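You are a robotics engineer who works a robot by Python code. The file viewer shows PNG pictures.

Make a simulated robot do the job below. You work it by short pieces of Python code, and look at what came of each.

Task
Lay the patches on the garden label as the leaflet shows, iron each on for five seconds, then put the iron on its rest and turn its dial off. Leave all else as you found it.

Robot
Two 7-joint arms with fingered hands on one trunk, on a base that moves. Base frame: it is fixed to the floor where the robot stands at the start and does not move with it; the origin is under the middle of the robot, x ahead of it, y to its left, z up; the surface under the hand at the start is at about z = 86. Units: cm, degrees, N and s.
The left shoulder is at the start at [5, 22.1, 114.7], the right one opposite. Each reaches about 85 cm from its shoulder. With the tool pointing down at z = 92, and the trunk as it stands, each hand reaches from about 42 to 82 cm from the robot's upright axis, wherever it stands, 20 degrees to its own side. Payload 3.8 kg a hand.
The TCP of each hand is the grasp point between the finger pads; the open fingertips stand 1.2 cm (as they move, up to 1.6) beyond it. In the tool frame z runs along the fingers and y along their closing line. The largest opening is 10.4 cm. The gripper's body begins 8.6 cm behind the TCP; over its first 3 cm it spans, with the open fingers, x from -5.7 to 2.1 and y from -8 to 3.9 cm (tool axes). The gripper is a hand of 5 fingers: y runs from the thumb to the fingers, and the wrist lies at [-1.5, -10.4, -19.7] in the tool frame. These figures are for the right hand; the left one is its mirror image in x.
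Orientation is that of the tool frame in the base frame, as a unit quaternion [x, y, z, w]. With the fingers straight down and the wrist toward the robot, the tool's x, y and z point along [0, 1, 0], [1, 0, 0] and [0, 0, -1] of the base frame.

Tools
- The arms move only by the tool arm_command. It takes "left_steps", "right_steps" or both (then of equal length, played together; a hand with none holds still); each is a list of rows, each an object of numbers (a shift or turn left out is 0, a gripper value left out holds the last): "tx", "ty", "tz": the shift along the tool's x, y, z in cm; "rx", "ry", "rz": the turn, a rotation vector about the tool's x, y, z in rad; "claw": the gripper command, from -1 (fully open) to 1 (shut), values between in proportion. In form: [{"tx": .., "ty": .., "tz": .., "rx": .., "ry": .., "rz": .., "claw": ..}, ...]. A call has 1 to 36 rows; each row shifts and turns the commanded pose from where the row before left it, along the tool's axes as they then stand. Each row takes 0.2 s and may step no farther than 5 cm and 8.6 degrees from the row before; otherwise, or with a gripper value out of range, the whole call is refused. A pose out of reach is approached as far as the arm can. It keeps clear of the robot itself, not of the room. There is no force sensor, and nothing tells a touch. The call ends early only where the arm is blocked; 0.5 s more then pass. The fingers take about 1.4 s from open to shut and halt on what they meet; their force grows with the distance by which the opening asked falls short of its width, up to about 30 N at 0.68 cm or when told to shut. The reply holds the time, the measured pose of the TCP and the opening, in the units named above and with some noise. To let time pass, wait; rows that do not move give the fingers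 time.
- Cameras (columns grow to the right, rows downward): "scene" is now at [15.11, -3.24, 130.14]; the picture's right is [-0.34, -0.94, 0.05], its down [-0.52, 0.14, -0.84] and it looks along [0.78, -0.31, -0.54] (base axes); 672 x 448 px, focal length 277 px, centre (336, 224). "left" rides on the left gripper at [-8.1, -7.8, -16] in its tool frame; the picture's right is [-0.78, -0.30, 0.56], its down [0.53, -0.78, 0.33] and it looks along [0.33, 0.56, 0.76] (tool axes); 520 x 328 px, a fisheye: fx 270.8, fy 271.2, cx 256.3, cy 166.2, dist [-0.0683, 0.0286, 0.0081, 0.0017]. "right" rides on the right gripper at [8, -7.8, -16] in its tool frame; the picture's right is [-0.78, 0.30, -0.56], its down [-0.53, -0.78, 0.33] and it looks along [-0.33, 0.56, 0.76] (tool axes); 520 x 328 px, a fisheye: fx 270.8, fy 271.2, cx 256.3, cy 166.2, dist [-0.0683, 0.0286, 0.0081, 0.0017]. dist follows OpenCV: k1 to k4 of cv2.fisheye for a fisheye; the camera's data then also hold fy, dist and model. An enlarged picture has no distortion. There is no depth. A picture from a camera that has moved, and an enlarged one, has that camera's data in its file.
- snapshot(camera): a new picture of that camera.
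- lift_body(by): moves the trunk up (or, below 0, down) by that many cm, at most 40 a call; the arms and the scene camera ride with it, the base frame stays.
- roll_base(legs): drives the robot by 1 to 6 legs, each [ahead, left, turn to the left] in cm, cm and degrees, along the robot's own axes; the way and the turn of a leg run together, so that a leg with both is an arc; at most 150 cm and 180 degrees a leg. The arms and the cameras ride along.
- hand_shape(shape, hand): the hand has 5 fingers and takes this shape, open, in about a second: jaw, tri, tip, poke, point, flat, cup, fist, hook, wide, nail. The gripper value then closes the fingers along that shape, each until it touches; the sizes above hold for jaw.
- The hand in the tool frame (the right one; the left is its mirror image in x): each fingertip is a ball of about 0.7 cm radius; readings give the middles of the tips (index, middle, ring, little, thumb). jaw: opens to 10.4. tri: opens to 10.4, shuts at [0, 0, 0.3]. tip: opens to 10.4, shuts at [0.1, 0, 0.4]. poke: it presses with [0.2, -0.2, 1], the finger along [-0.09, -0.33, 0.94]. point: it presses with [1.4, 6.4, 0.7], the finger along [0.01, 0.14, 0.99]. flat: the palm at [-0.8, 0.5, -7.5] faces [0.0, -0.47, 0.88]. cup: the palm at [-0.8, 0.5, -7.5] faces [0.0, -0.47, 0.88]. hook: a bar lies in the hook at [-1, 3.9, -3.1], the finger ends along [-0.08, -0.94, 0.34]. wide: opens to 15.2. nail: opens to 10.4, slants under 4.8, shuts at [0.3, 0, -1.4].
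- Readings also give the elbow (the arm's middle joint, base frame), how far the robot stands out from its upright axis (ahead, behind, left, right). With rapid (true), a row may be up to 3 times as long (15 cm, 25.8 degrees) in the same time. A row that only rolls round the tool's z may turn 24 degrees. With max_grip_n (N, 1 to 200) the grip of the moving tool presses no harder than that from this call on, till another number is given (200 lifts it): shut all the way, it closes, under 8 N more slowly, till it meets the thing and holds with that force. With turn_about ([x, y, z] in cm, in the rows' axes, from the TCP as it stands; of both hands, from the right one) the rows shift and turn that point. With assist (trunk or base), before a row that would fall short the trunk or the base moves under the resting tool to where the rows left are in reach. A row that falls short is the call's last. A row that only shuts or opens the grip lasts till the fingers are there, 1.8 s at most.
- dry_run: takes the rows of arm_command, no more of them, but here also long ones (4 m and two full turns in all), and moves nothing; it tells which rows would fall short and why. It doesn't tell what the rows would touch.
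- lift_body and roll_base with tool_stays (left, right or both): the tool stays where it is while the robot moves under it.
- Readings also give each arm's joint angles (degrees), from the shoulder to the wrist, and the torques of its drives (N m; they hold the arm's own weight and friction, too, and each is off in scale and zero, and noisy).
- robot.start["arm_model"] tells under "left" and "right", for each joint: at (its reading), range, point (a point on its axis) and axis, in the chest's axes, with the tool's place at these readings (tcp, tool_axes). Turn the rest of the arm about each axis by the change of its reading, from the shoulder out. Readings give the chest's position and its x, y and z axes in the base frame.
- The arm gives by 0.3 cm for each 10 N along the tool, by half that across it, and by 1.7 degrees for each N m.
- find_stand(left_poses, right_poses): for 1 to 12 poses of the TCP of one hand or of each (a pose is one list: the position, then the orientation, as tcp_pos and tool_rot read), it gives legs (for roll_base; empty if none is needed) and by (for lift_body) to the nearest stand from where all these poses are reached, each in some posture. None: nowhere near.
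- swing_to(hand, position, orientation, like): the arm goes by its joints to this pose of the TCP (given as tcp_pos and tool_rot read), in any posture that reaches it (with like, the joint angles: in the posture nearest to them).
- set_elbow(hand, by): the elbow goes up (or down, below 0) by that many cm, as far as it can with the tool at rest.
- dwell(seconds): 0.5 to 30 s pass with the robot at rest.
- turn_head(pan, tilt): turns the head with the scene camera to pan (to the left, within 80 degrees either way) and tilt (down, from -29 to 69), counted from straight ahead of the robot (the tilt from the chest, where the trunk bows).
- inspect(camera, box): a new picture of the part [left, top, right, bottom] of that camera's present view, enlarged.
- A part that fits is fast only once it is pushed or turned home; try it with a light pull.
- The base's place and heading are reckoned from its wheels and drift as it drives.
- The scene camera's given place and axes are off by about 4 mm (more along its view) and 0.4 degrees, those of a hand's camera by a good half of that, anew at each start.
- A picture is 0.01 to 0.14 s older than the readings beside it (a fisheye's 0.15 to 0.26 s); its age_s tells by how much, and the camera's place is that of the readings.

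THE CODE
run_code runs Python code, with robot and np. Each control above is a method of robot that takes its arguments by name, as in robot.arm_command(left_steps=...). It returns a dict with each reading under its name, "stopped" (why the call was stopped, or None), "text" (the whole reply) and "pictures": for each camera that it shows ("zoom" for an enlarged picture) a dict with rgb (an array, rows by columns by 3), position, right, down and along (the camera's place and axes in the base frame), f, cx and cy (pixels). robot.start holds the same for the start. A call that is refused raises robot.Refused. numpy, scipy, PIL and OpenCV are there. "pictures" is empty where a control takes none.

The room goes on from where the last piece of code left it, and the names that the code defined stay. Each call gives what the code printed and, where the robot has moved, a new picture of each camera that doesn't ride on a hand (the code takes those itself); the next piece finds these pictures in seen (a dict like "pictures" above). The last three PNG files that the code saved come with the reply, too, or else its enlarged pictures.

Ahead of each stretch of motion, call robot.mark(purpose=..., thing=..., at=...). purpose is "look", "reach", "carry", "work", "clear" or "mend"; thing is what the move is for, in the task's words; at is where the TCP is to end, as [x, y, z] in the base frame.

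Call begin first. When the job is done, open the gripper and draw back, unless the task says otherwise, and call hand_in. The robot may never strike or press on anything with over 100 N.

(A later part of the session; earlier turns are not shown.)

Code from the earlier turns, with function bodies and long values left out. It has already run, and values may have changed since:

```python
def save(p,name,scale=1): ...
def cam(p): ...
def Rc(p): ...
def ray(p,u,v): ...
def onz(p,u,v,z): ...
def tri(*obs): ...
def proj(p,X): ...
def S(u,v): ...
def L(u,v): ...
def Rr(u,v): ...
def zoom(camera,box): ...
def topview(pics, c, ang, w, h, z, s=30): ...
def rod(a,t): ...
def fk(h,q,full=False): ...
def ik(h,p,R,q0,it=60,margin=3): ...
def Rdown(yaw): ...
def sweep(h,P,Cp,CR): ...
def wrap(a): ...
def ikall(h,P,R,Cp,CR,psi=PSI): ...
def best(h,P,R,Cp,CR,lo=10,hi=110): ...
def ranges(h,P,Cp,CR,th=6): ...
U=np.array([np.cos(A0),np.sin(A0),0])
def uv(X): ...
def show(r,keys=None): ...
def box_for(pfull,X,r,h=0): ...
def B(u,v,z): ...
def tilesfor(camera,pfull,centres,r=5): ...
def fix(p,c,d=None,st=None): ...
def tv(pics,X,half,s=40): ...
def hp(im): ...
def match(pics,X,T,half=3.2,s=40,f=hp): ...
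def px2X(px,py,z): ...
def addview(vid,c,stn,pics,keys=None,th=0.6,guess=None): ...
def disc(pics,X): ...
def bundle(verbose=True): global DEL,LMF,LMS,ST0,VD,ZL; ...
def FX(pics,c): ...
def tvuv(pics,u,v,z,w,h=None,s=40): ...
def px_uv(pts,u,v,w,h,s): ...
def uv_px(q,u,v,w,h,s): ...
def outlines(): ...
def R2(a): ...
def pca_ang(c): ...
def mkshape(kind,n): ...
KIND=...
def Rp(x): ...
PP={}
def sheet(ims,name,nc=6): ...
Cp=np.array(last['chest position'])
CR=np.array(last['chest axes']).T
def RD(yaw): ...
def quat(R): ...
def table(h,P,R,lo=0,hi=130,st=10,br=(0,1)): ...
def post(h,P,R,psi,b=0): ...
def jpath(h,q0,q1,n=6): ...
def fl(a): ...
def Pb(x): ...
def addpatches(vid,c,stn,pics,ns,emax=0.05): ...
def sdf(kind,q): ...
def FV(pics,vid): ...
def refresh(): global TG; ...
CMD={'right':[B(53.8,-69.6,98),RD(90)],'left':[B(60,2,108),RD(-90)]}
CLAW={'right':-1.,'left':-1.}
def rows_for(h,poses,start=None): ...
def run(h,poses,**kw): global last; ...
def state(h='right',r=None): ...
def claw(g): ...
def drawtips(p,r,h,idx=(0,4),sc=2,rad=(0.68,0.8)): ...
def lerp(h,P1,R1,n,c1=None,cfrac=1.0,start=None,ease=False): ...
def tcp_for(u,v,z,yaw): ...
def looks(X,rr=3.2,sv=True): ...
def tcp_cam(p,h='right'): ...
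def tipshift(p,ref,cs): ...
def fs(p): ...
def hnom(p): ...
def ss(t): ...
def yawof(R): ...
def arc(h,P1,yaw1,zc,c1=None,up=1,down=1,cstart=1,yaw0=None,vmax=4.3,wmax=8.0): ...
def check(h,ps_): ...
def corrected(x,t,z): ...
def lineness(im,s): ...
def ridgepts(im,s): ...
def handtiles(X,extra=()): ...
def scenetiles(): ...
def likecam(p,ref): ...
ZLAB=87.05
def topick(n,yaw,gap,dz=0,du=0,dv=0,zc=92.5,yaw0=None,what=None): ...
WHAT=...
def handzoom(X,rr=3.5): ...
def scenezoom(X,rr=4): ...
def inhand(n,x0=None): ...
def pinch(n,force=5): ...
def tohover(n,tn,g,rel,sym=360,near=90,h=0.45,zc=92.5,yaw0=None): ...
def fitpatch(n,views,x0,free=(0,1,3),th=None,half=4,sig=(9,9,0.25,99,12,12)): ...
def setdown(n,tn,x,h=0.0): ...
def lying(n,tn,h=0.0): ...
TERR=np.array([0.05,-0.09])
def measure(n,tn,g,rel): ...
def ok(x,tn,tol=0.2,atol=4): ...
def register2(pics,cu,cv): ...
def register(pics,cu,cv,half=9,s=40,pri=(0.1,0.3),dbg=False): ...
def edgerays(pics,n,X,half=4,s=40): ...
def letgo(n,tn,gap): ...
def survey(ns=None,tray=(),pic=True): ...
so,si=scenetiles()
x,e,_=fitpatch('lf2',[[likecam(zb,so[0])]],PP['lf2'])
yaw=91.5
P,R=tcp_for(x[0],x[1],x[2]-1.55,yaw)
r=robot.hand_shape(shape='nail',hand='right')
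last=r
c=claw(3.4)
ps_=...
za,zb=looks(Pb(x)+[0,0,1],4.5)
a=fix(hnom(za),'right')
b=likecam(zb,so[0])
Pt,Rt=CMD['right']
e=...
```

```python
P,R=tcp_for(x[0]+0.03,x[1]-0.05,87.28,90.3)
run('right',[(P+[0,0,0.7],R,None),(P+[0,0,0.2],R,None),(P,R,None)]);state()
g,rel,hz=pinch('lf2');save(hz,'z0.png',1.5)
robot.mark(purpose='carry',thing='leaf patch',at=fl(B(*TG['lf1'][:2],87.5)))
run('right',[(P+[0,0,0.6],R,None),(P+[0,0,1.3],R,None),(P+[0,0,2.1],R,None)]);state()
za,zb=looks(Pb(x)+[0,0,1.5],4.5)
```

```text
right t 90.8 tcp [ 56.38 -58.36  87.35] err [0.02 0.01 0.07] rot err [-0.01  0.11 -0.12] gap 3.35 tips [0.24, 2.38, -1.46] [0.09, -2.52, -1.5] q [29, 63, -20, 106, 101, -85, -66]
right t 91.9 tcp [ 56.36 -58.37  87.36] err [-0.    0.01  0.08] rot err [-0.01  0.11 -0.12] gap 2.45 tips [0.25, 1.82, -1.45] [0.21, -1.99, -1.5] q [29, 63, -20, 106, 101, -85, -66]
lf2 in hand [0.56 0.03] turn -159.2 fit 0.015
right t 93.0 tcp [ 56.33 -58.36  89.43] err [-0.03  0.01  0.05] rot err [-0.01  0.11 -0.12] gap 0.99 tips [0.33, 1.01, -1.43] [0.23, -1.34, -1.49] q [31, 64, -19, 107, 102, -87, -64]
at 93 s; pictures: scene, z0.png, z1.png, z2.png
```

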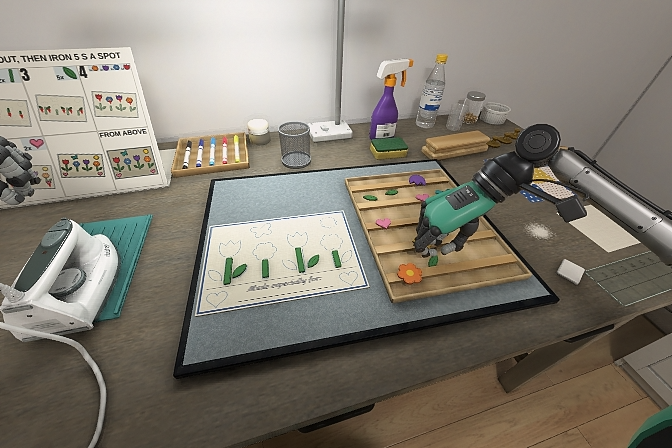

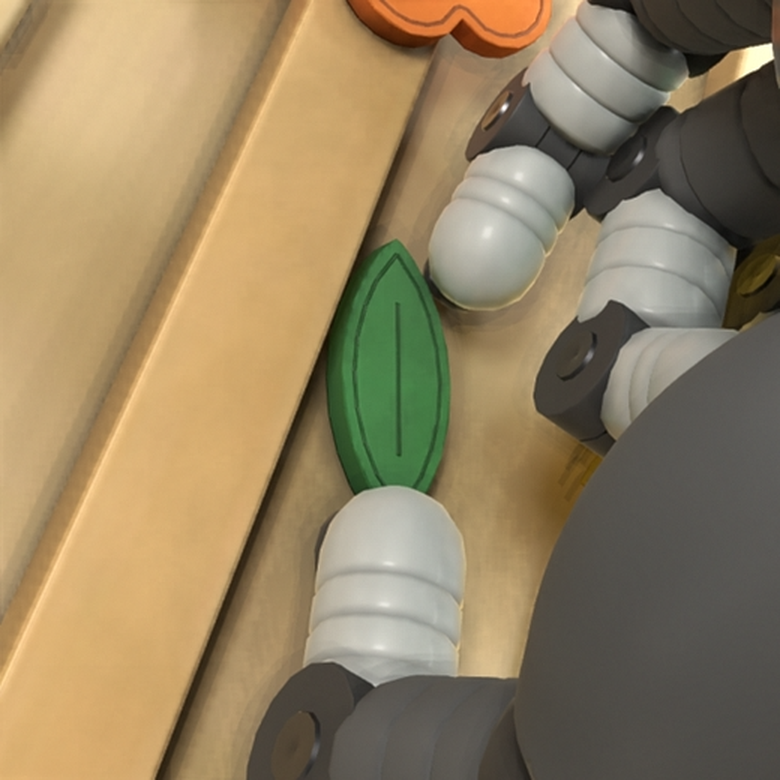

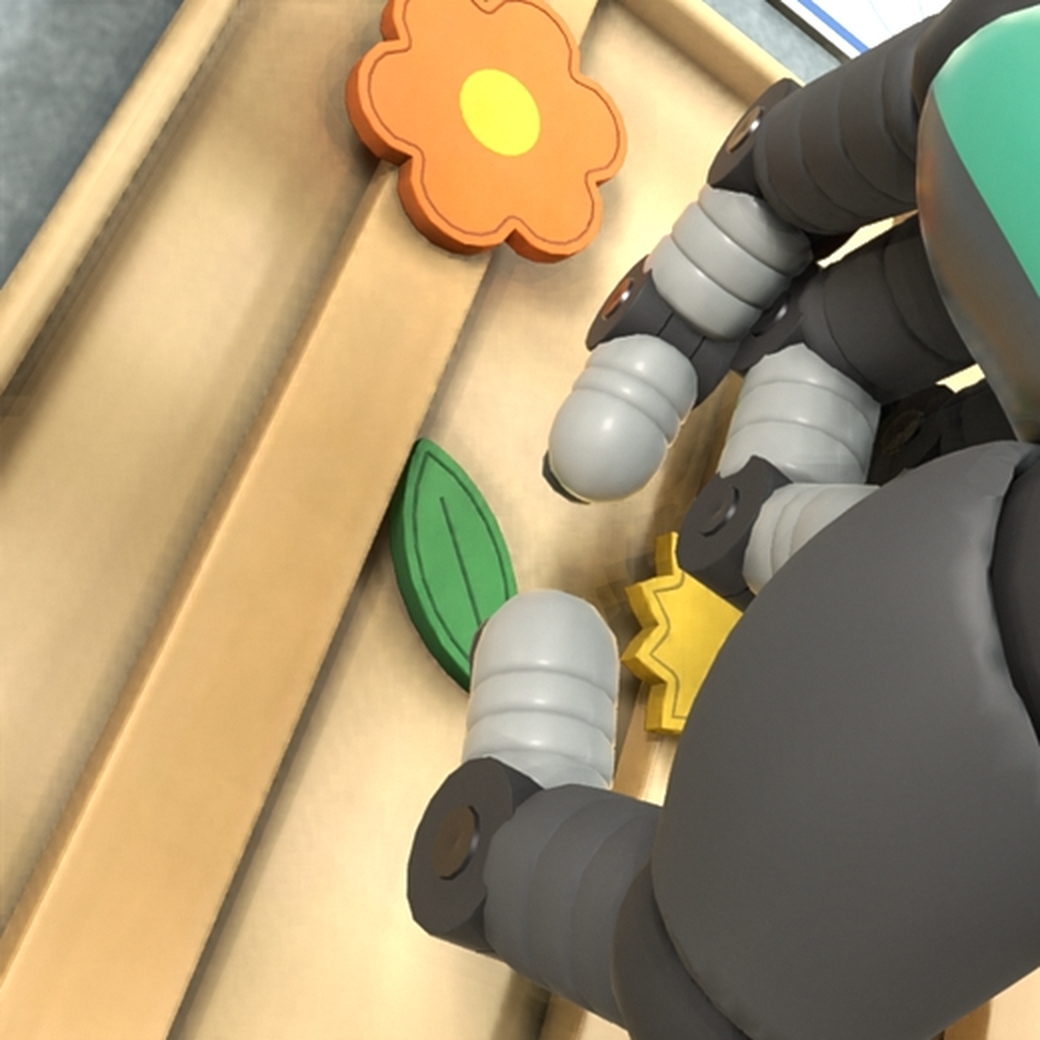

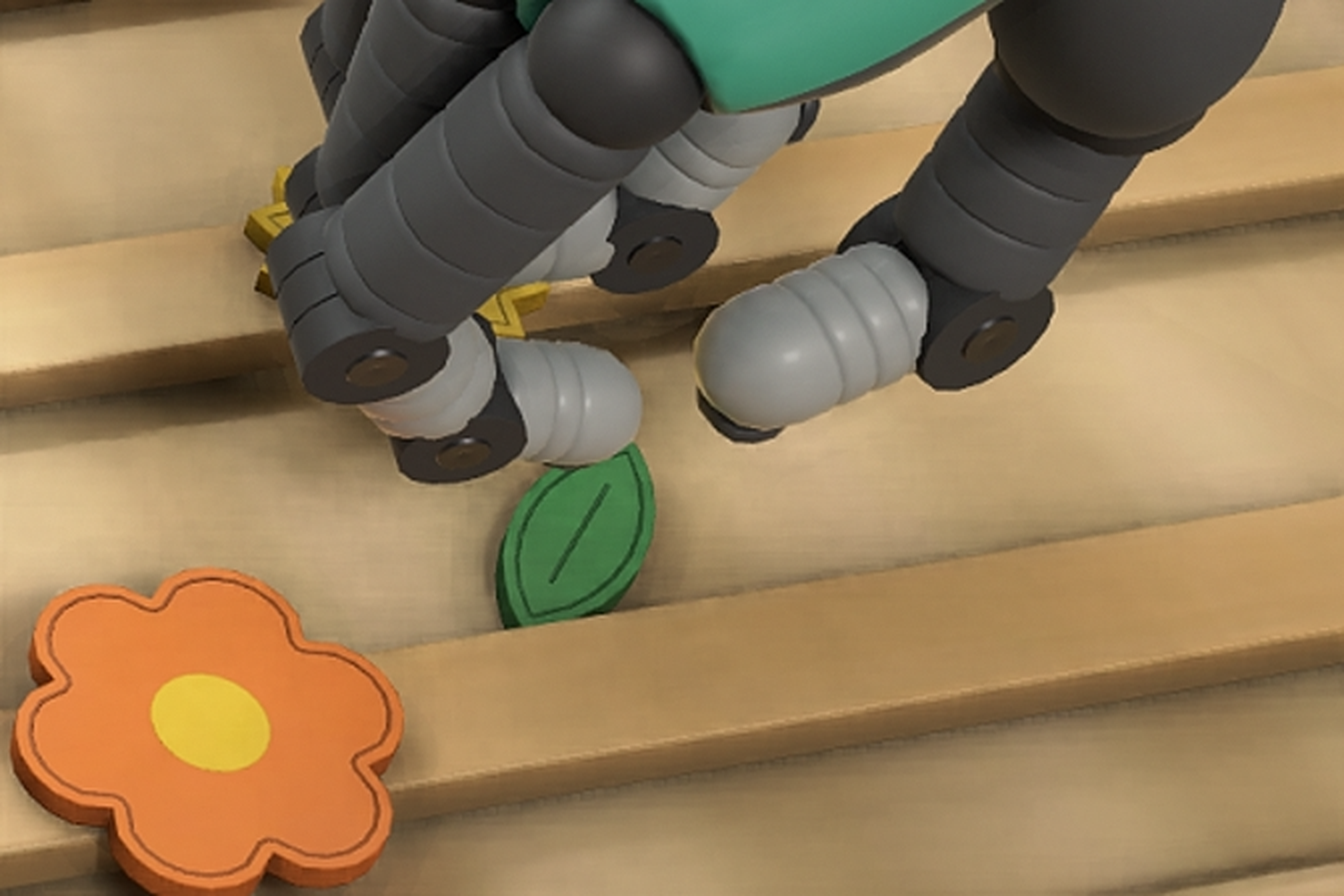

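```python
x,e,ims=fitpatch('lf2',[[likecam(zb,so[0])],[fix(hnom(za),'right')]],[55.9,-58.4,88.83,-50]);print(x,e);x,e,ims=fitpatch('lf2',[[likecam(zb,so[0])]],x);print(x,e);PP['lf2']=x
def pinch(n,force=5,x0=None):
    P,R=CMD['right'];run('right',[(P,R,1.0)],max_grip_n=force);g0=last['right_finger_gap']
    for k in range(6):
        run('right',[(P,R,None)]);g1=last['right_finger_gap']
        if abs(g1-g0)<0.13: break
        g0=g1
    state()
    return inhand(n,x0)
P,R=tcp_for(x[0]+0.2,x[1],87.3,80);robot.mark(purpose='mend',thing='leaf patch',at=fl(P))
c=claw(2.9);run('right',[(P+[0,0,2],RD(85),c),(P+[0,0,1.8],R,c),(P+[0,0,1.2],R,c),(P+[0,0,.6],R,c),(P+[0,0,.2],R,c),(P,R,c)]);state()
g,rel,hz=pinch('lf2',x0=[x[0]+.2,x[1],x[2],-20]);save(hz,'z0.png',1.5);za,zb=looks(Pb(x),4,False);save(zb,'z2.png',1.5)
```

```text
[ 55.93 -58.28  88.83 -47.38   0.     0.  ] 0.016873654072300497
[ 55.91 -58.27  88.83 -47.98   0.     0.  ] 0.013347789757799888
right t 94.7 tcp [ 56.41 -58.22  87.25] err [ 0.   -0.06 -0.05] rot err [-0.12  0.11 -0.15] gap 2.82 tips [0.16, 2.17, -1.22] [0.23, -2.36, -1.53] q [24, 66, -16, 110, 99, -77, -56]
right t 96.6 tcp [ 56.45 -58.24  87.35] err [ 0.05 -0.07  0.05] rot err [ 0.    0.   -0.26] gap 1.09 tips [0.32, 1.26, -1.38] [0.14, -1.41, -1.49] q [24, 66, -16, 110, 99, -77, -56]
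lf2 in hand [ 0.34 -0.17] turn -116.5 fit 0.028
at 97 s; pictures: scene, z0.png, z2.png
```

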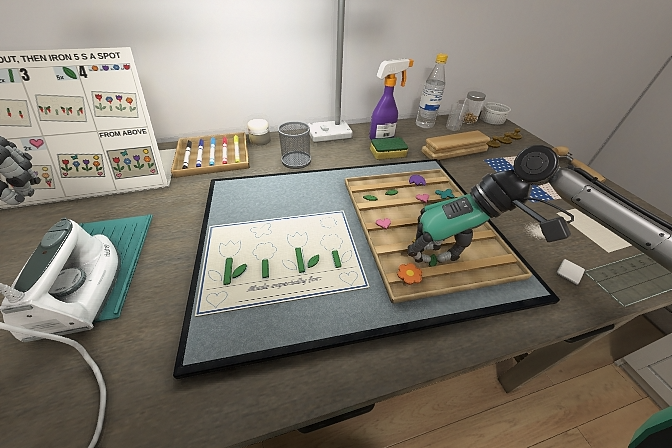

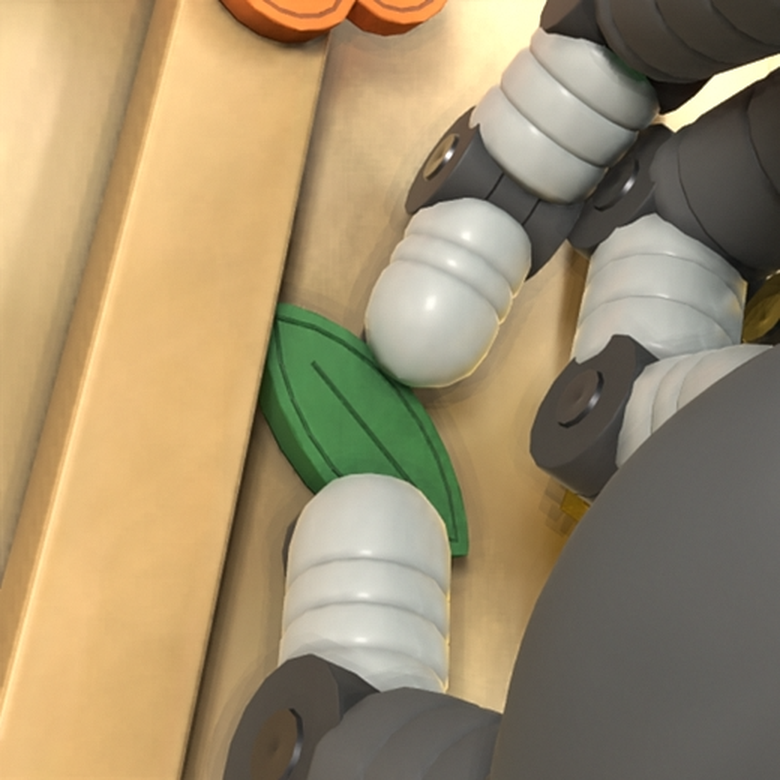

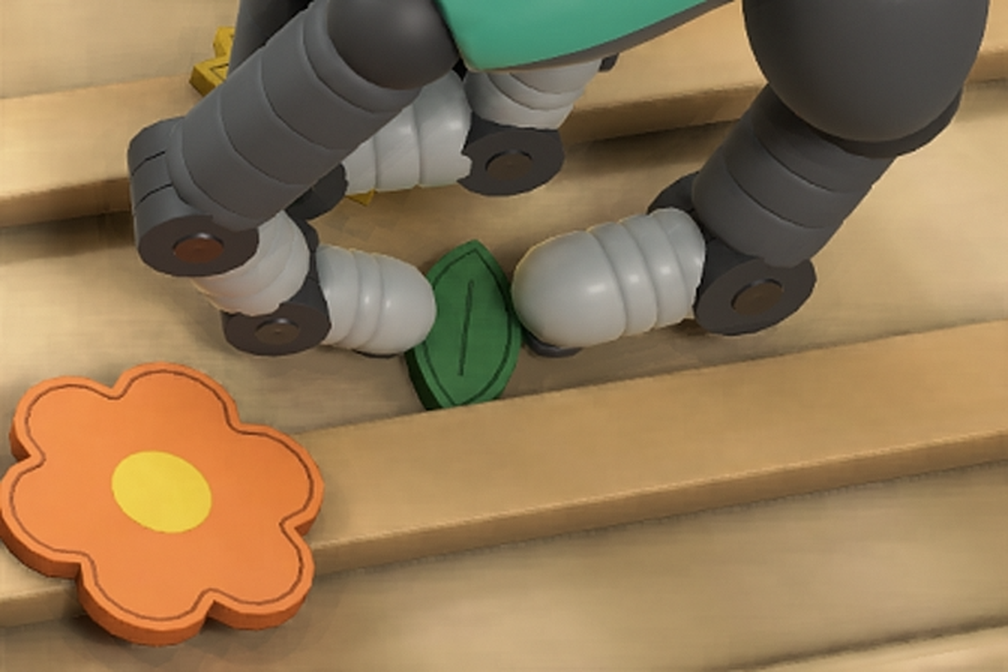

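```python
def liftcheck(n,tn,g,rel):
    P,R=CMD['right'];robot.mark(purpose='carry',thing=WHAT[KIND[n]],at=fl(B(*TG[tn][:2],87.5)))
    run('right',[(P+[0,0,0.5],R,None),(P+[0,0,1.2],R,None),(P+[0,0,2.0],R,None)]);state()
    P,R=CMD['right'];x0=np.r_[uv(P+R@np.r_[g,-1.42]),rel+yawof(R)];return inhand(n,x0)
def tohover(n,tn,g,rel,sym=360,near=90,h=0.45,zc=92.5,yaw0=None,lift=True):
    t=TG[tn];yaw=t[2]-rel;yaw+=sym*np.round((near-yaw)/sym);R=RD(yaw);P=B(t[0]-TERR[0],t[1]-TERR[1],ZLAB+h)-R@np.r_[g,0]
    robot.mark(purpose='carry',thing=WHAT[KIND[n]],at=fl(P-[0,0,h]))
    P0,R0=CMD['right'];lf_=[(P0+[0,0,0.6],R0,None),(P0+[0,0,1.4],R0,None)] if lift else []
    if lift: CMD['right']=[lf_[-1][0],R0]
    ps_=lf_+arc('right',P+[0,0,0.3],yaw,zc,up=0,down=1,yaw0=yaw0)+[(P,R,None)]*2;CMD['right']=[P0,R0]
    assert check('right',ps_);run('right',ps_);state();print('yaw',round(yaw,1))
    return measure(n,tn,g,rel)
TERR=np.array([0.12,-0.06])
g,rel,hz=liftcheck('lf2','lf5',g,rel);save(hz,'z1.png',1.3);assert last['right_finger_gap']>0.6
m=tohover('lf2','lf5',g,rel,180,near=60,h=0.75,lift=False)
```

```text
right t 97.6 tcp [ 56.37 -57.97  89.32] err [-0.03  0.2   0.02] rot err [-0.23  0.11 -0.01] gap 0.91 tips [0.32, 1.16, -1.28] [0.12, -1.43, -1.54] q [26, 67, -15, 111, 101, -79, -55]
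lf2 in hand [ 0.43 -0.26] turn -90.7 fit 0.019
right t 99.5 tcp [ 60.88 -43.15  87.79] err [ 0.09 -0.03 -0.01] rot err [ 0.22 -0.06  0.19] gap 0.87 tips [0.32, 1.16, -1.28] [0.32, -1.44, -1.49] q [40, 48, -36, 119, 60, -72, 0]
yaw 48.7
tcp err [ 0.09 -0.09  0.14] carried [ 60.38 -43.12  89.24 -42.06]
hand [ 60.35 -43.05  89.24 -36.92] 0.022 scene [ 60.21 -42.89  89.24 -36.61] 0.03
both [ 60.42 -43.06  89.05 -45.59 -13.22   6.43] 0.02 target [ 60.42 -43.09 -42.  ]
at 100 s; pictures: scene, z1.png, t.png
```

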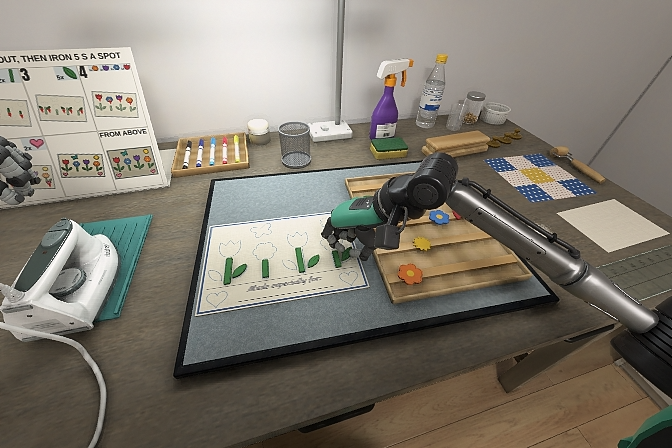

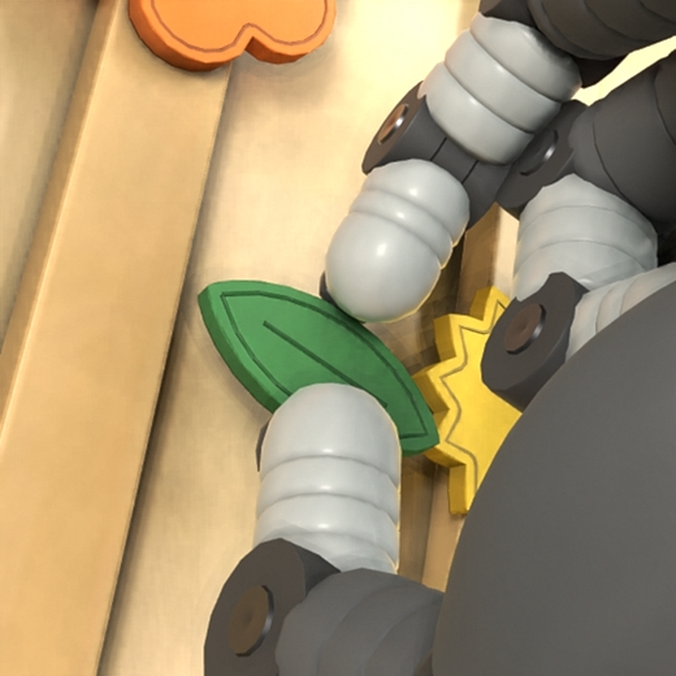

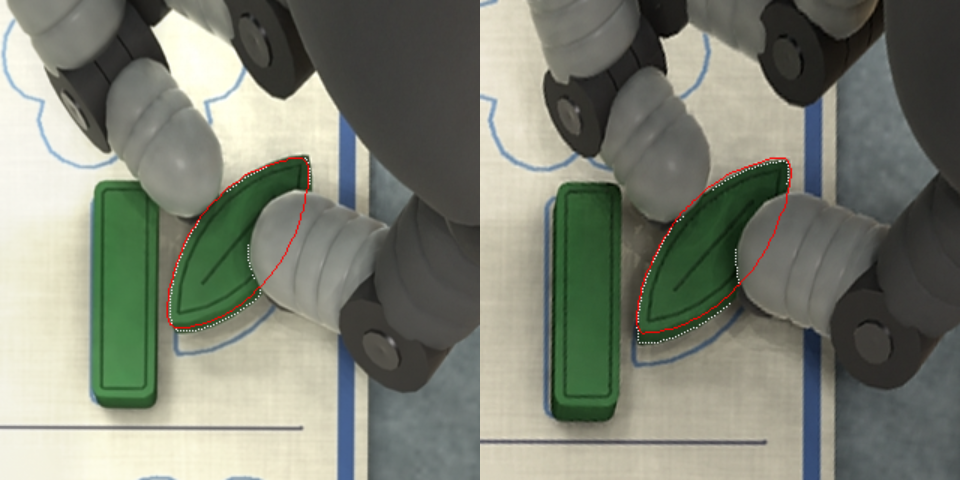

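```python
x=m[3].copy();x[0]+=0.03;x[3]=-44.5
x=setdown('lf2','lf5',x,0.52)
letgo('lf2','lf5',1.6);state();x=lying('lf2','lf5')
for y in (-110,-100,-86,-70,50,60,70,80):
    print(y,[round(best('right',B(u_,v_,87.3),RD(y),Cp,CR)[0]) for u_,v_ in ((76.3,-57.9),(75.7,-52.3),(75.9,-55))])
```

```text
right t 100.4 tcp [ 60.71 -43.09  87.7 ] err [-0.05  0.05  0.13] rot err [ 0.2  -0.16 -0.31] gap 0.81 tips [0.31, 1.01, -1.35] [0.32, -1.44, -1.49] q [40, 48, -36, 119, 62, -72, -3]
lf2 lies off by [-0.21  0.03  7.49] fit 0.031
right t 101.7 tcp [ 60.71 -43.08  87.69] err [-0.04  0.06  0.12] rot err [ 0.2  -0.16 -0.31] gap 1.65 tips [0.29, 1.58, -1.32] [0.28, -1.61, -1.48] q [40, 48, -36, 119, 62, -72, -3]
lf2 lies off by [ 0.09 -0.14  1.66] fit 0.014
-110 [12, 9, 11]
-100 [15, 13, 14]
-86 [21, 18, 19]
-70 [28, 24, 26]
50 [58, 60, 59]
60 [53, 56, 54]
70 [50, 52, 53]
80 [44, 47, 45]
at 102 s; pictures: scene, z2.png
```

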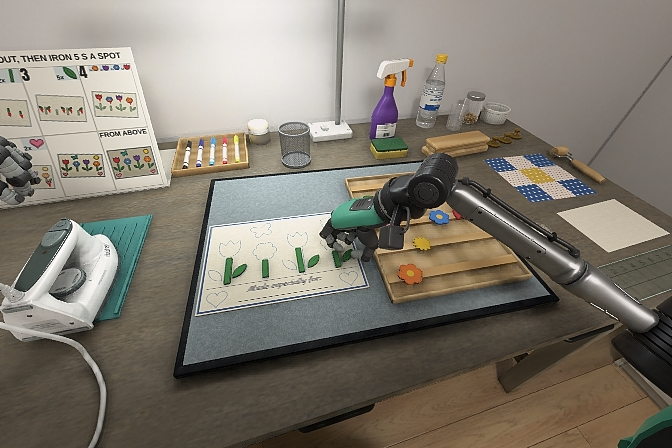

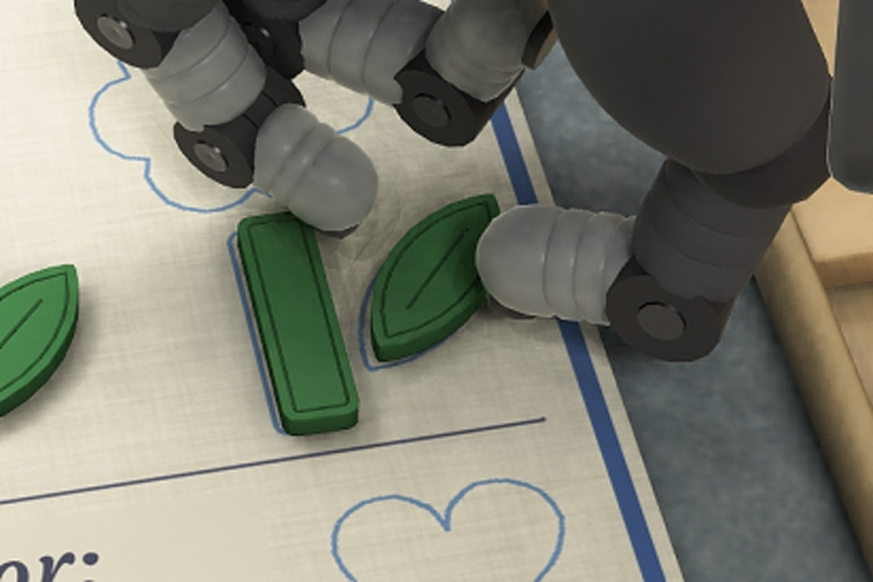

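```python
print([(y,round(best('right',B(77.15,-57.7,87.35),RD(y),Cp,CR)[0])) for y in (82,84,86,88)])
x=PP['lf5'];yaw=84;P,R=tcp_for(76.88,-57.86,87.35,yaw)
robot.mark(purpose='reach',thing='leaf patch',at=fl(P))
ps_=arc('right',P+[0,0,1.3],yaw,92.5,claw(3.4),up=1,down=1)+[(P+[0,0,1.0],R,None)]*2
assert check('right',ps_+[(P,R,None)]);run('right',ps_);state()
so=survey(pic=False);za,zb=looks(Pb(x)+[0,0,.5],4.5)
```

```text
[(82, 38), (84, 35), (86, 32), (88, 28)]
right t 104.3 tcp [ 77.21 -57.7   88.27] err [ 0.05  0.04 -0.08] rot err [0.11 0.12 0.05] gap 3.33 tips [0.22, 2.45, -1.25] [0.21, -2.42, -1.5] q [76, 27, -38, 38, 82, -92, -83]
stL1 off [ 0.01 -0.08 -1.33] 0.016 | stL2 off [0.17 0.16 1.29] 0.012 | stS1 off [ 0.2  -0.03 -0.14] 0.012 | stS2 off [-0.05 -0.1  -0.39] 0.014 | lf2 off [ 0.2   0.09 -0.47] 0.015 | lf4 off [-0.07 -0.18 -1.86] 0.022 | lf5 off [ 0.1  -0.19 -0.47] 0.024 |
at 104 s; pictures: scene, z1.png, z2.png
```

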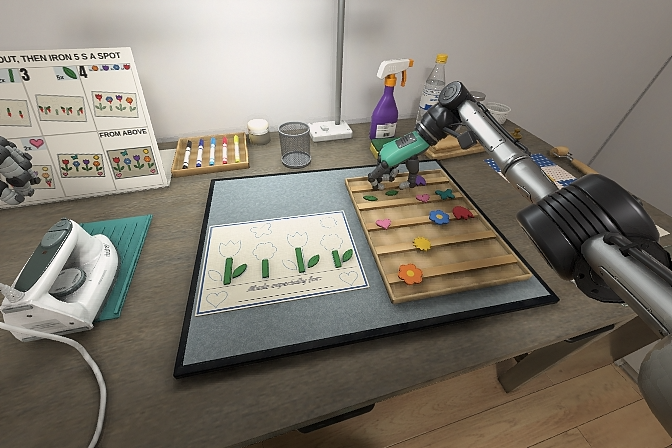

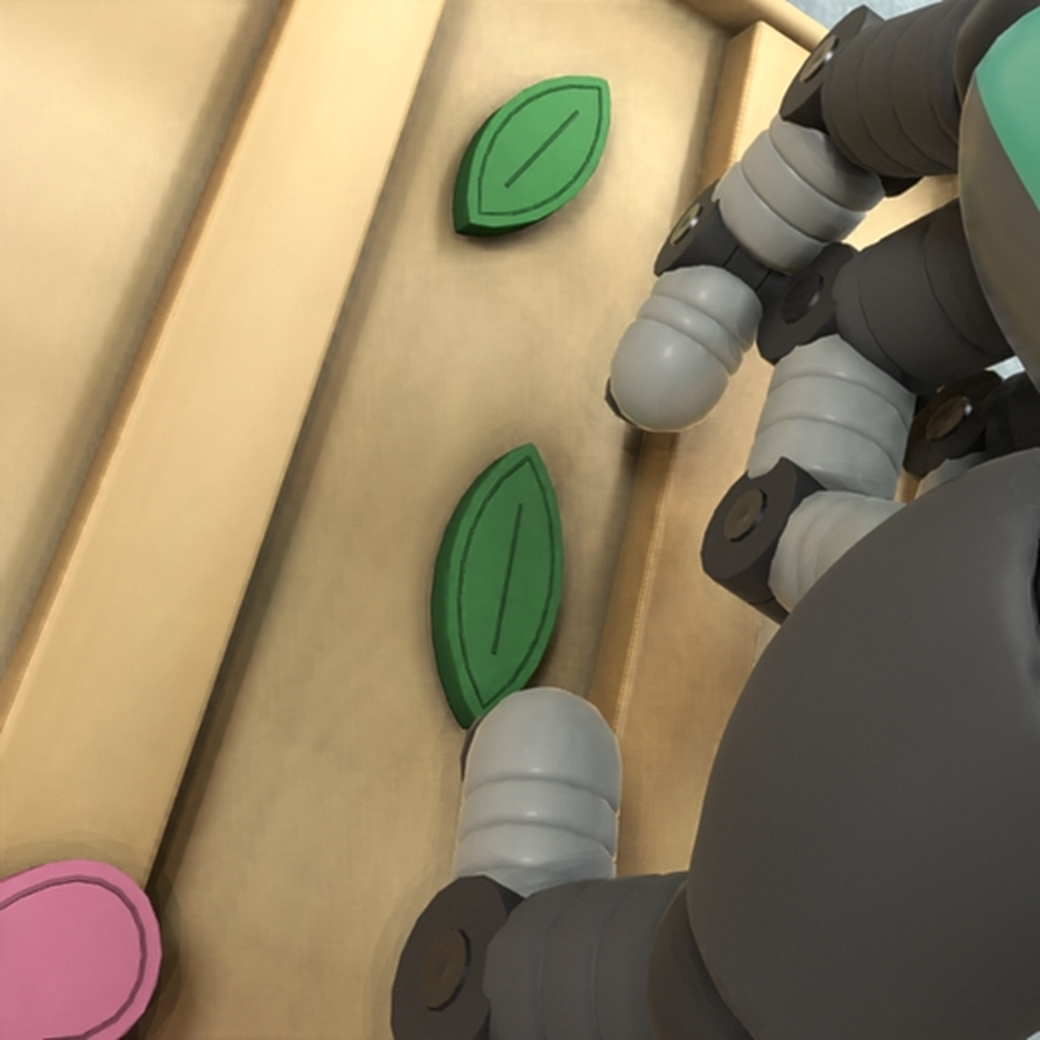

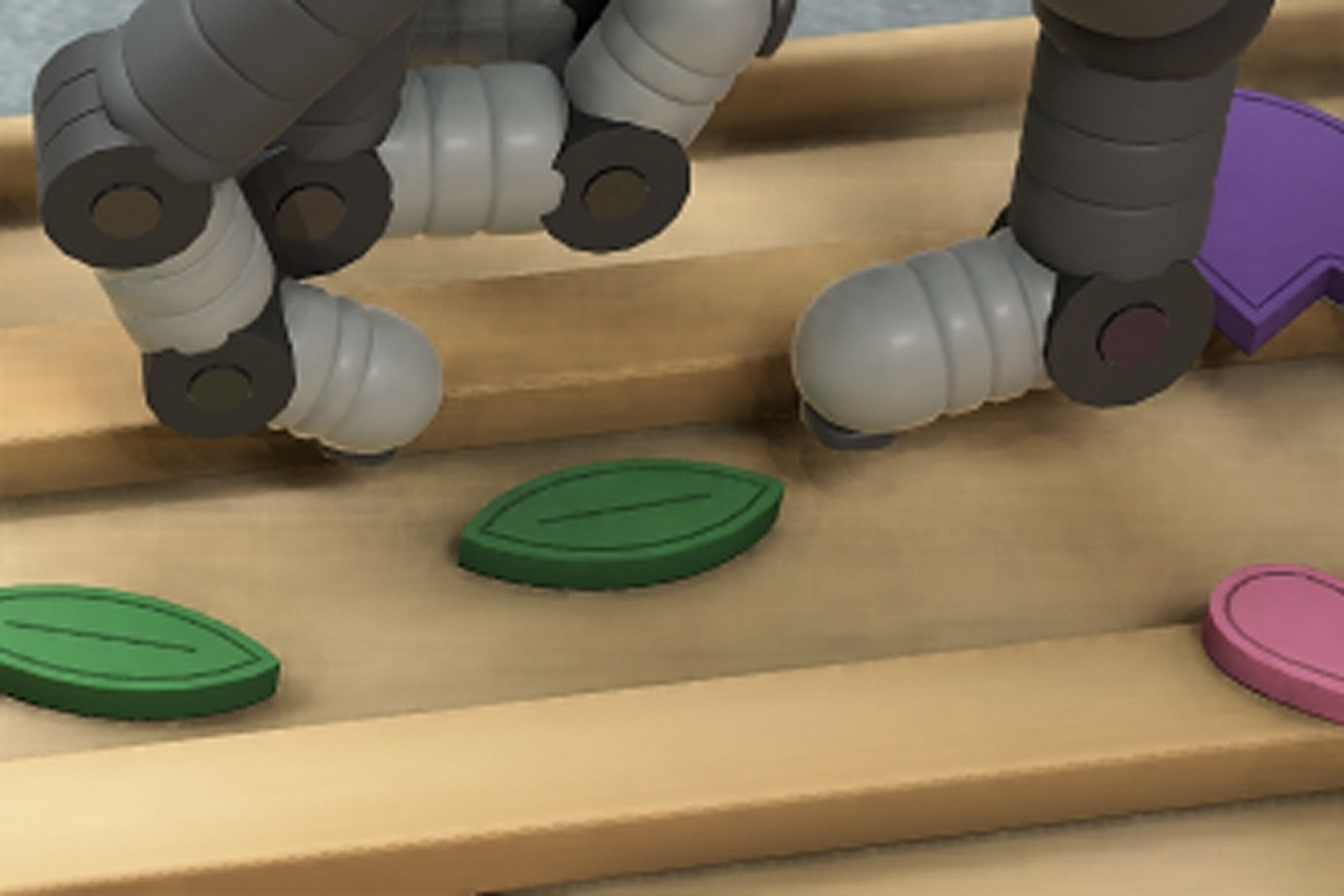

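```python
a=fix(hnom(za),'right');b=likecam(zb,so[0]);Pt,Rt=CMD['right']
for nm,pa_,pb_ in [('index ball',(669,372),(372,380)),('thumb ball',(544,763),(877,352)),('DIP cap',(687,224),(219,388)),('leaf L',(529,443),(461,538)),('vein L',(521,505),(538,522)),('vein R',(496,653),(710,495))]:
    X,e=tri((a,pa_[0]/2,pa_[1]/2),(b,pb_[0]/2,pb_[1]/2));print(nm,uv(X),'tool',Rt.T@(X-Pt),e)
x,e,_=fitpatch('lf5',[[a]],PP['lf5']);print(x,e,Rt.T@(Pb(x)-Pt))
for sg in (1,-1): print('tip',Rt.T@(B(*(x[:2]+sg*1.68*R2(x[3])[:,0]),x[2])-Pt))
```

```text
index ball [ 77.2  -55.35  90.24] tool [ 0.21  2.38 -1.89] [0.02 0.02]
thumb ball [ 76.6  -60.17  90.41] tool [ 0.31 -2.48 -2.06] [0.01 0.01]
DIP cap [ 76.79 -53.65  90.64] tool [ 0.8   4.03 -2.29] [0.04 0.04]
leaf L [ 76.43 -56.22  88.8 ] tool [ 0.89  1.44 -0.45] [0.05 0.05]
vein L [ 76.5  -57.01  88.84] tool [ 0.74  0.66 -0.49] [0.04 0.04]
vein R [ 76.6  -58.78  88.88] tool [ 0.45 -1.09 -0.53] [0.02 0.02]
[ 76.48 -57.96  88.91 -85.38   0.     0.  ] 0.00854306043215329 [ 0.66 -0.29 -0.56]
tip [ 0.35 -1.95 -0.56]
tip [ 0.97  1.36 -0.56]
at 104 s; pictures: none, as the robot has not moved
```

```python
P,R=CMD['right'];P=P+R@[0.2,-0.15,0];P[2]=87.37
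run('right',[(P+[0,0,.5],R,None),(P+[0,0,.12],R,None),(P,R,None)]);state()
run('right',[(P,R,claw(2.7)),(P-0.1*U,R,claw(2.2)),(P-0.25*U,R,claw(1.7)),(P-0.35*U,R,None),(P-0.35*U,R,None)]);state()
za,zb=looks(Pb(x),4)
```

```text
right t 105.2 tcp [ 76.98 -57.9   87.24] err [ 0.03 -0.03 -0.13] rot err [ 0.    0.   -0.06] gap 3.33 tips [0.22, 2.45, -1.25] [0.21, -2.42, -1.5] q [74, 28, -38, 39, 82, -92, -83]
right t 107.3 tcp [ 76.64 -57.94  87.33] err [ 0.04 -0.07 -0.04] rot err [ 0.    0.   -0.06] gap 1.69 tips [0.3, 1.61, -1.3] [0.26, -1.77, -1.56] q [73, 29, -37, 41, 83, -92, -82]
at 107 s; pictures: scene, z1.png, z2.png
```

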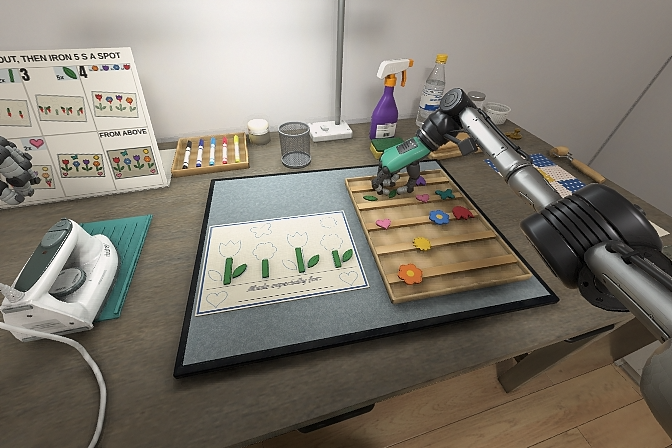

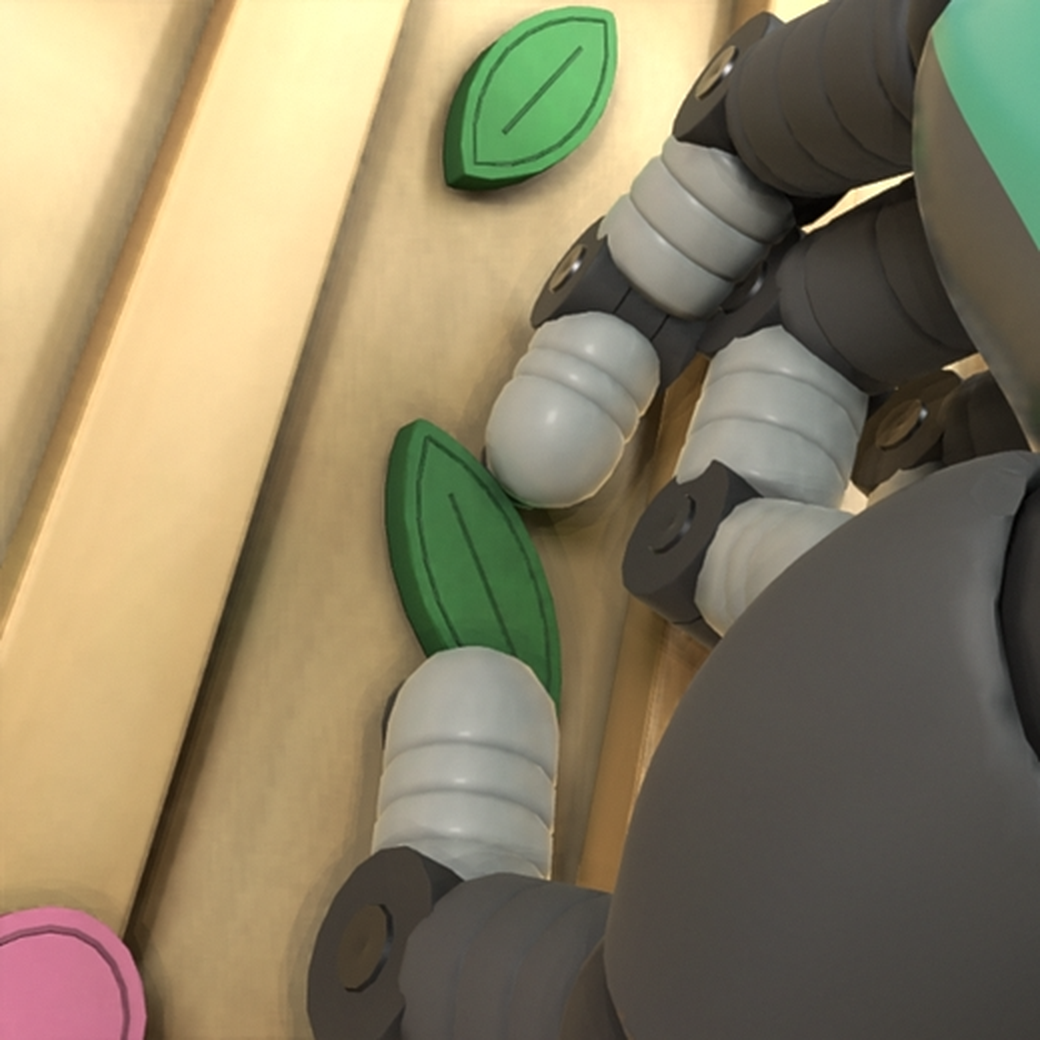

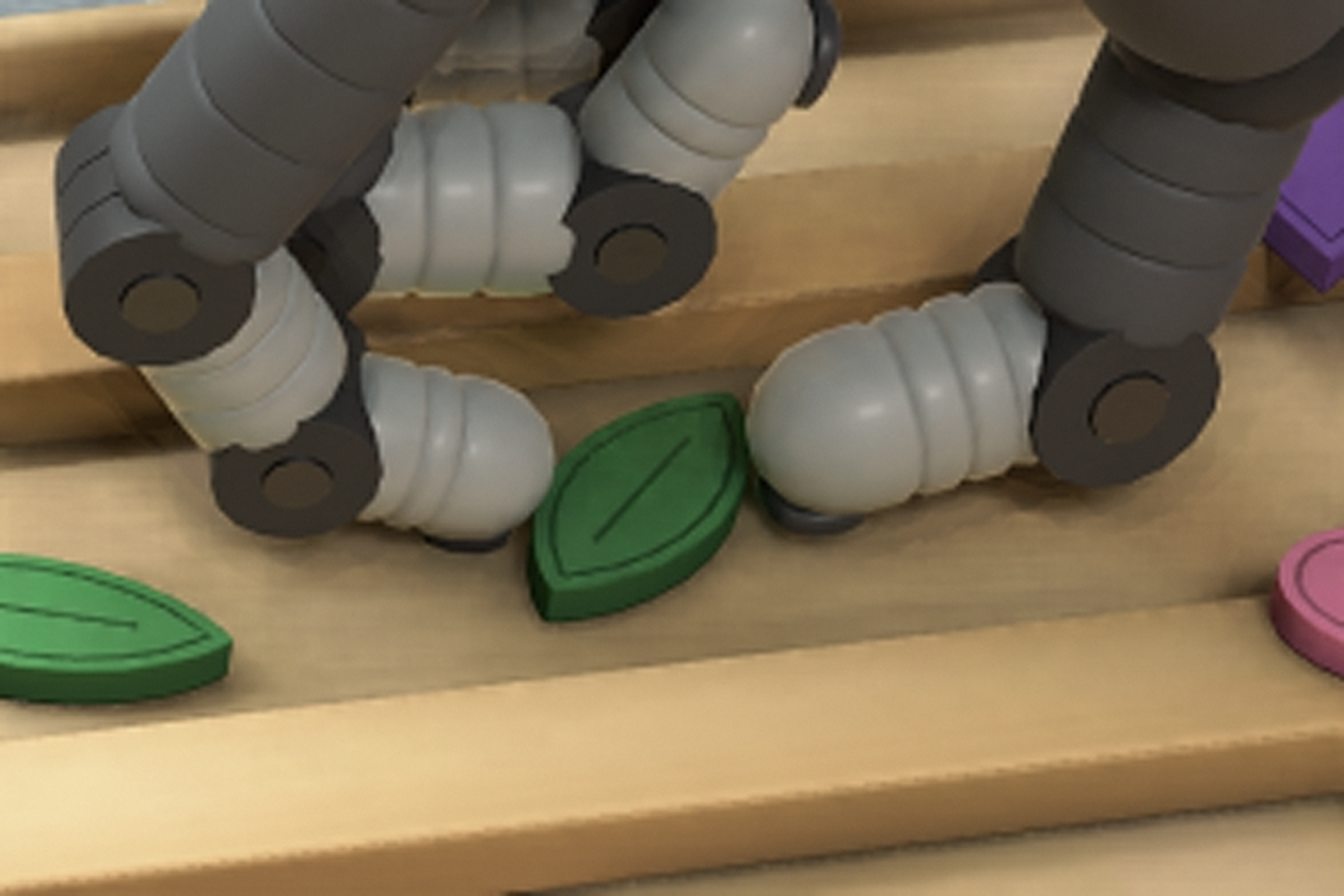

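```python
g,rel,hz=inhand('lf5',[76.2,-57.9,88.8,-52])
P,R=CMD['right'];Pn=P+R@[np.clip(g[0]-0.27,-.2,.3),0,0];run('right',[(Pn,R,claw(1.2))])
g,rel,hz=pinch('lf5',x0=[76.15,-57.9,88.8,-25]);save(hz,'z0.png',1.3)
g,rel,hz=liftcheck('lf5','lf3',g,(rel-90)/2);save(hz,'z1.png',1.3);assert last['right_finger_gap']>0.6 and abs(rel+90)<25
m=tohover('lf5','lf3',g,rel,180,near=132,h=0.75,lift=False)
```

```text
lf5 in hand [0.35 0.01] turn -129.4 fit 0.013
right t 109.8 tcp [ 76.55 -57.84  87.3 ] err [ 0.03  0.02 -0.07] rot err [ 0.    0.   -0.06] gap 1.18 tips [0.3, 1.23, -1.43] [0.25, -1.3, -1.49] q [73, 29, -37, 41, 83, -92, -82]
lf5 in hand [ 0.19 -0.07] turn -104.9 fit 0.011
right t 110.9 tcp [ 76.6  -57.9   89.33] err [ 0.08 -0.04 -0.04] rot err [ 0.    0.   -0.06] gap 1.13 tips [0.3, 1.23, -1.43] [0.22, -1.22, -1.56] q [74, 29, -37, 43, 83, -94, -80]
lf5 in hand [ 0.18 -0.1 ] turn -103.4 fit 0.013
right t 113.5 tcp [ 60.39 -32.1   87.9 ] err [0.04 0.14 0.1 ] rot err [ 0.    0.   -0.07] gap 1.13 tips [0.3, 1.23, -1.43] [0.22, -1.22, -1.56] q [72, 16, -61, 72, 97, -103, -90]
yaw 145.4
tcp err [ 0.05 -0.06  0.24] carried [ 60.38 -32.51  89.34  41.79]
hand [ 60.32 -32.43  89.34  44.98] 0.02 scene [ 60.15 -32.48  89.34  36.55] 0.014
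both [ 60.27 -32.42  89.24  41.65  -6.8    0.77] 0.018 target [ 60.46 -32.51  42.  ]
at 114 s; pictures: scene, z0.png, z1.png, t.png
```

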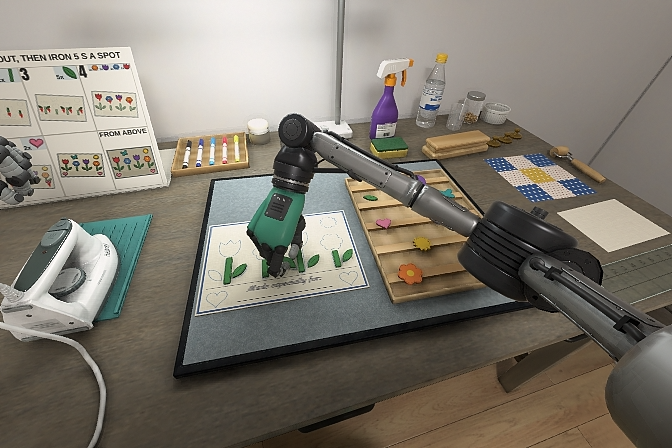

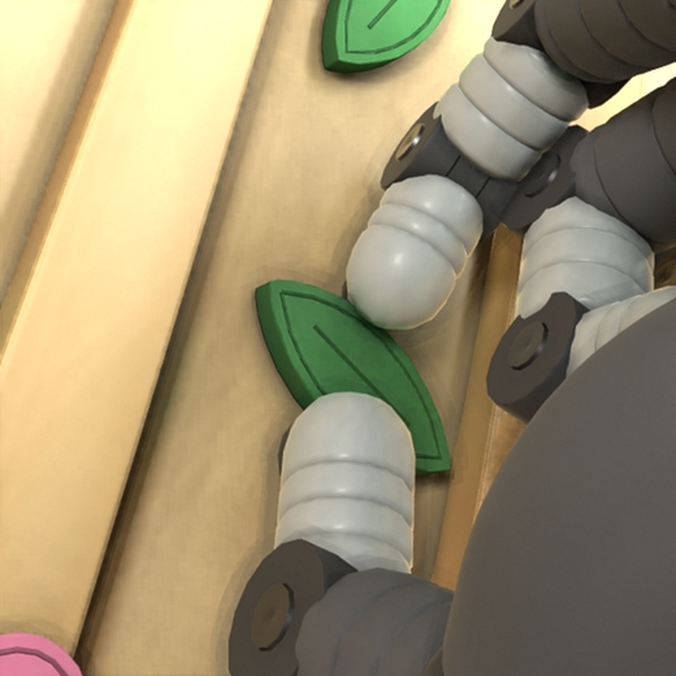

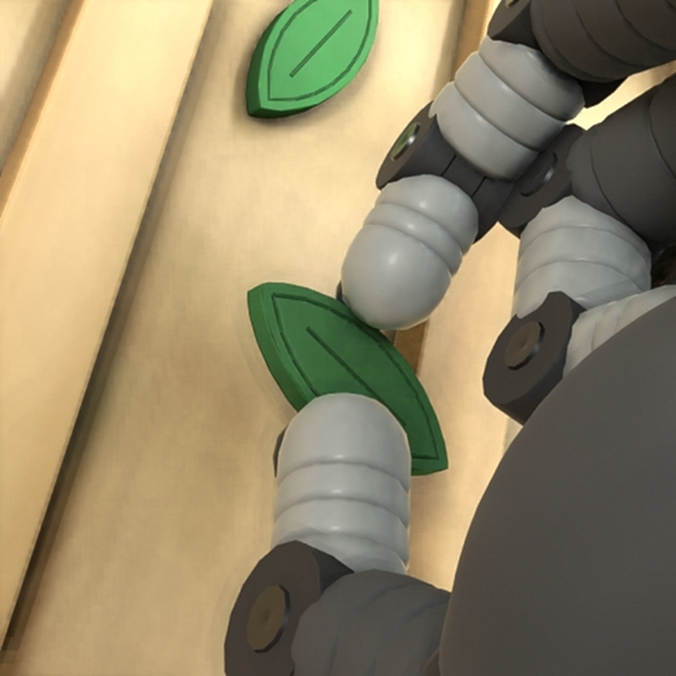

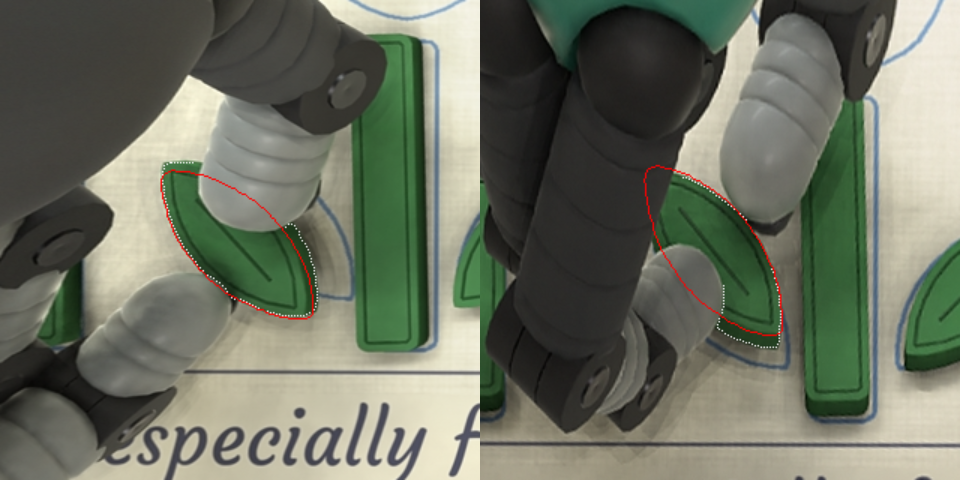

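```python
x=m[3].copy();x[1]-=0.03
x=setdown('lf5','lf3',x,0.42)
letgo('lf5','lf3',1.8);state();x=lying('lf5','lf3')
print([(y,round(best('right',B(75.9,-52.2,87.35),RD(y),Cp,CR)[0])) for y in (95,100,105,110,115,120)])
for y in (100,105,110,115):
    P,R=tcp_for(75.7,-52.35,87.35,y);o=ikall('right',P,R,Cp,CR,np.radians([70.]));print(y,None if o is None else o[0][0,0])
```

```text
right t 114.2 tcp [ 60.58 -32.36  87.37] err [ 0.05 -0.06 -0.1 ] rot err [-0.1  -0.06  0.05] gap 1.13 tips [0.3, 1.23, -1.43] [0.22, -1.22, -1.56] q [72, 16, -62, 72, 97, -103, -91]
lf5 lies off by [-0.03 -0.09 -4.96] fit 0.012
right t 115.5 tcp [ 60.59 -32.39  87.37] err [ 0.05 -0.09 -0.1 ] rot err [-0.03 -0.16 -0.05] gap 1.79 tips [0.27, 1.56, -1.45] [0.23, -1.76, -1.55] q [72, 16, -62, 72, 97, -103, -91]
lf5 lies off by [ 0.13 -0.05 -2.47] fit 0.011
[(95, 36), (100, 31), (105, 21), (110, -99), (115, -99), (120, -99)]
100 [ 84.48  24.43 -68.31  32.8  106.88 -90.65 -94.16]
105 [  86.61   19.2   -69.11   23.06  106.25  -94.77 -102.17]
110 None
115 None
at 116 s; pictures: scene, z2.png
```

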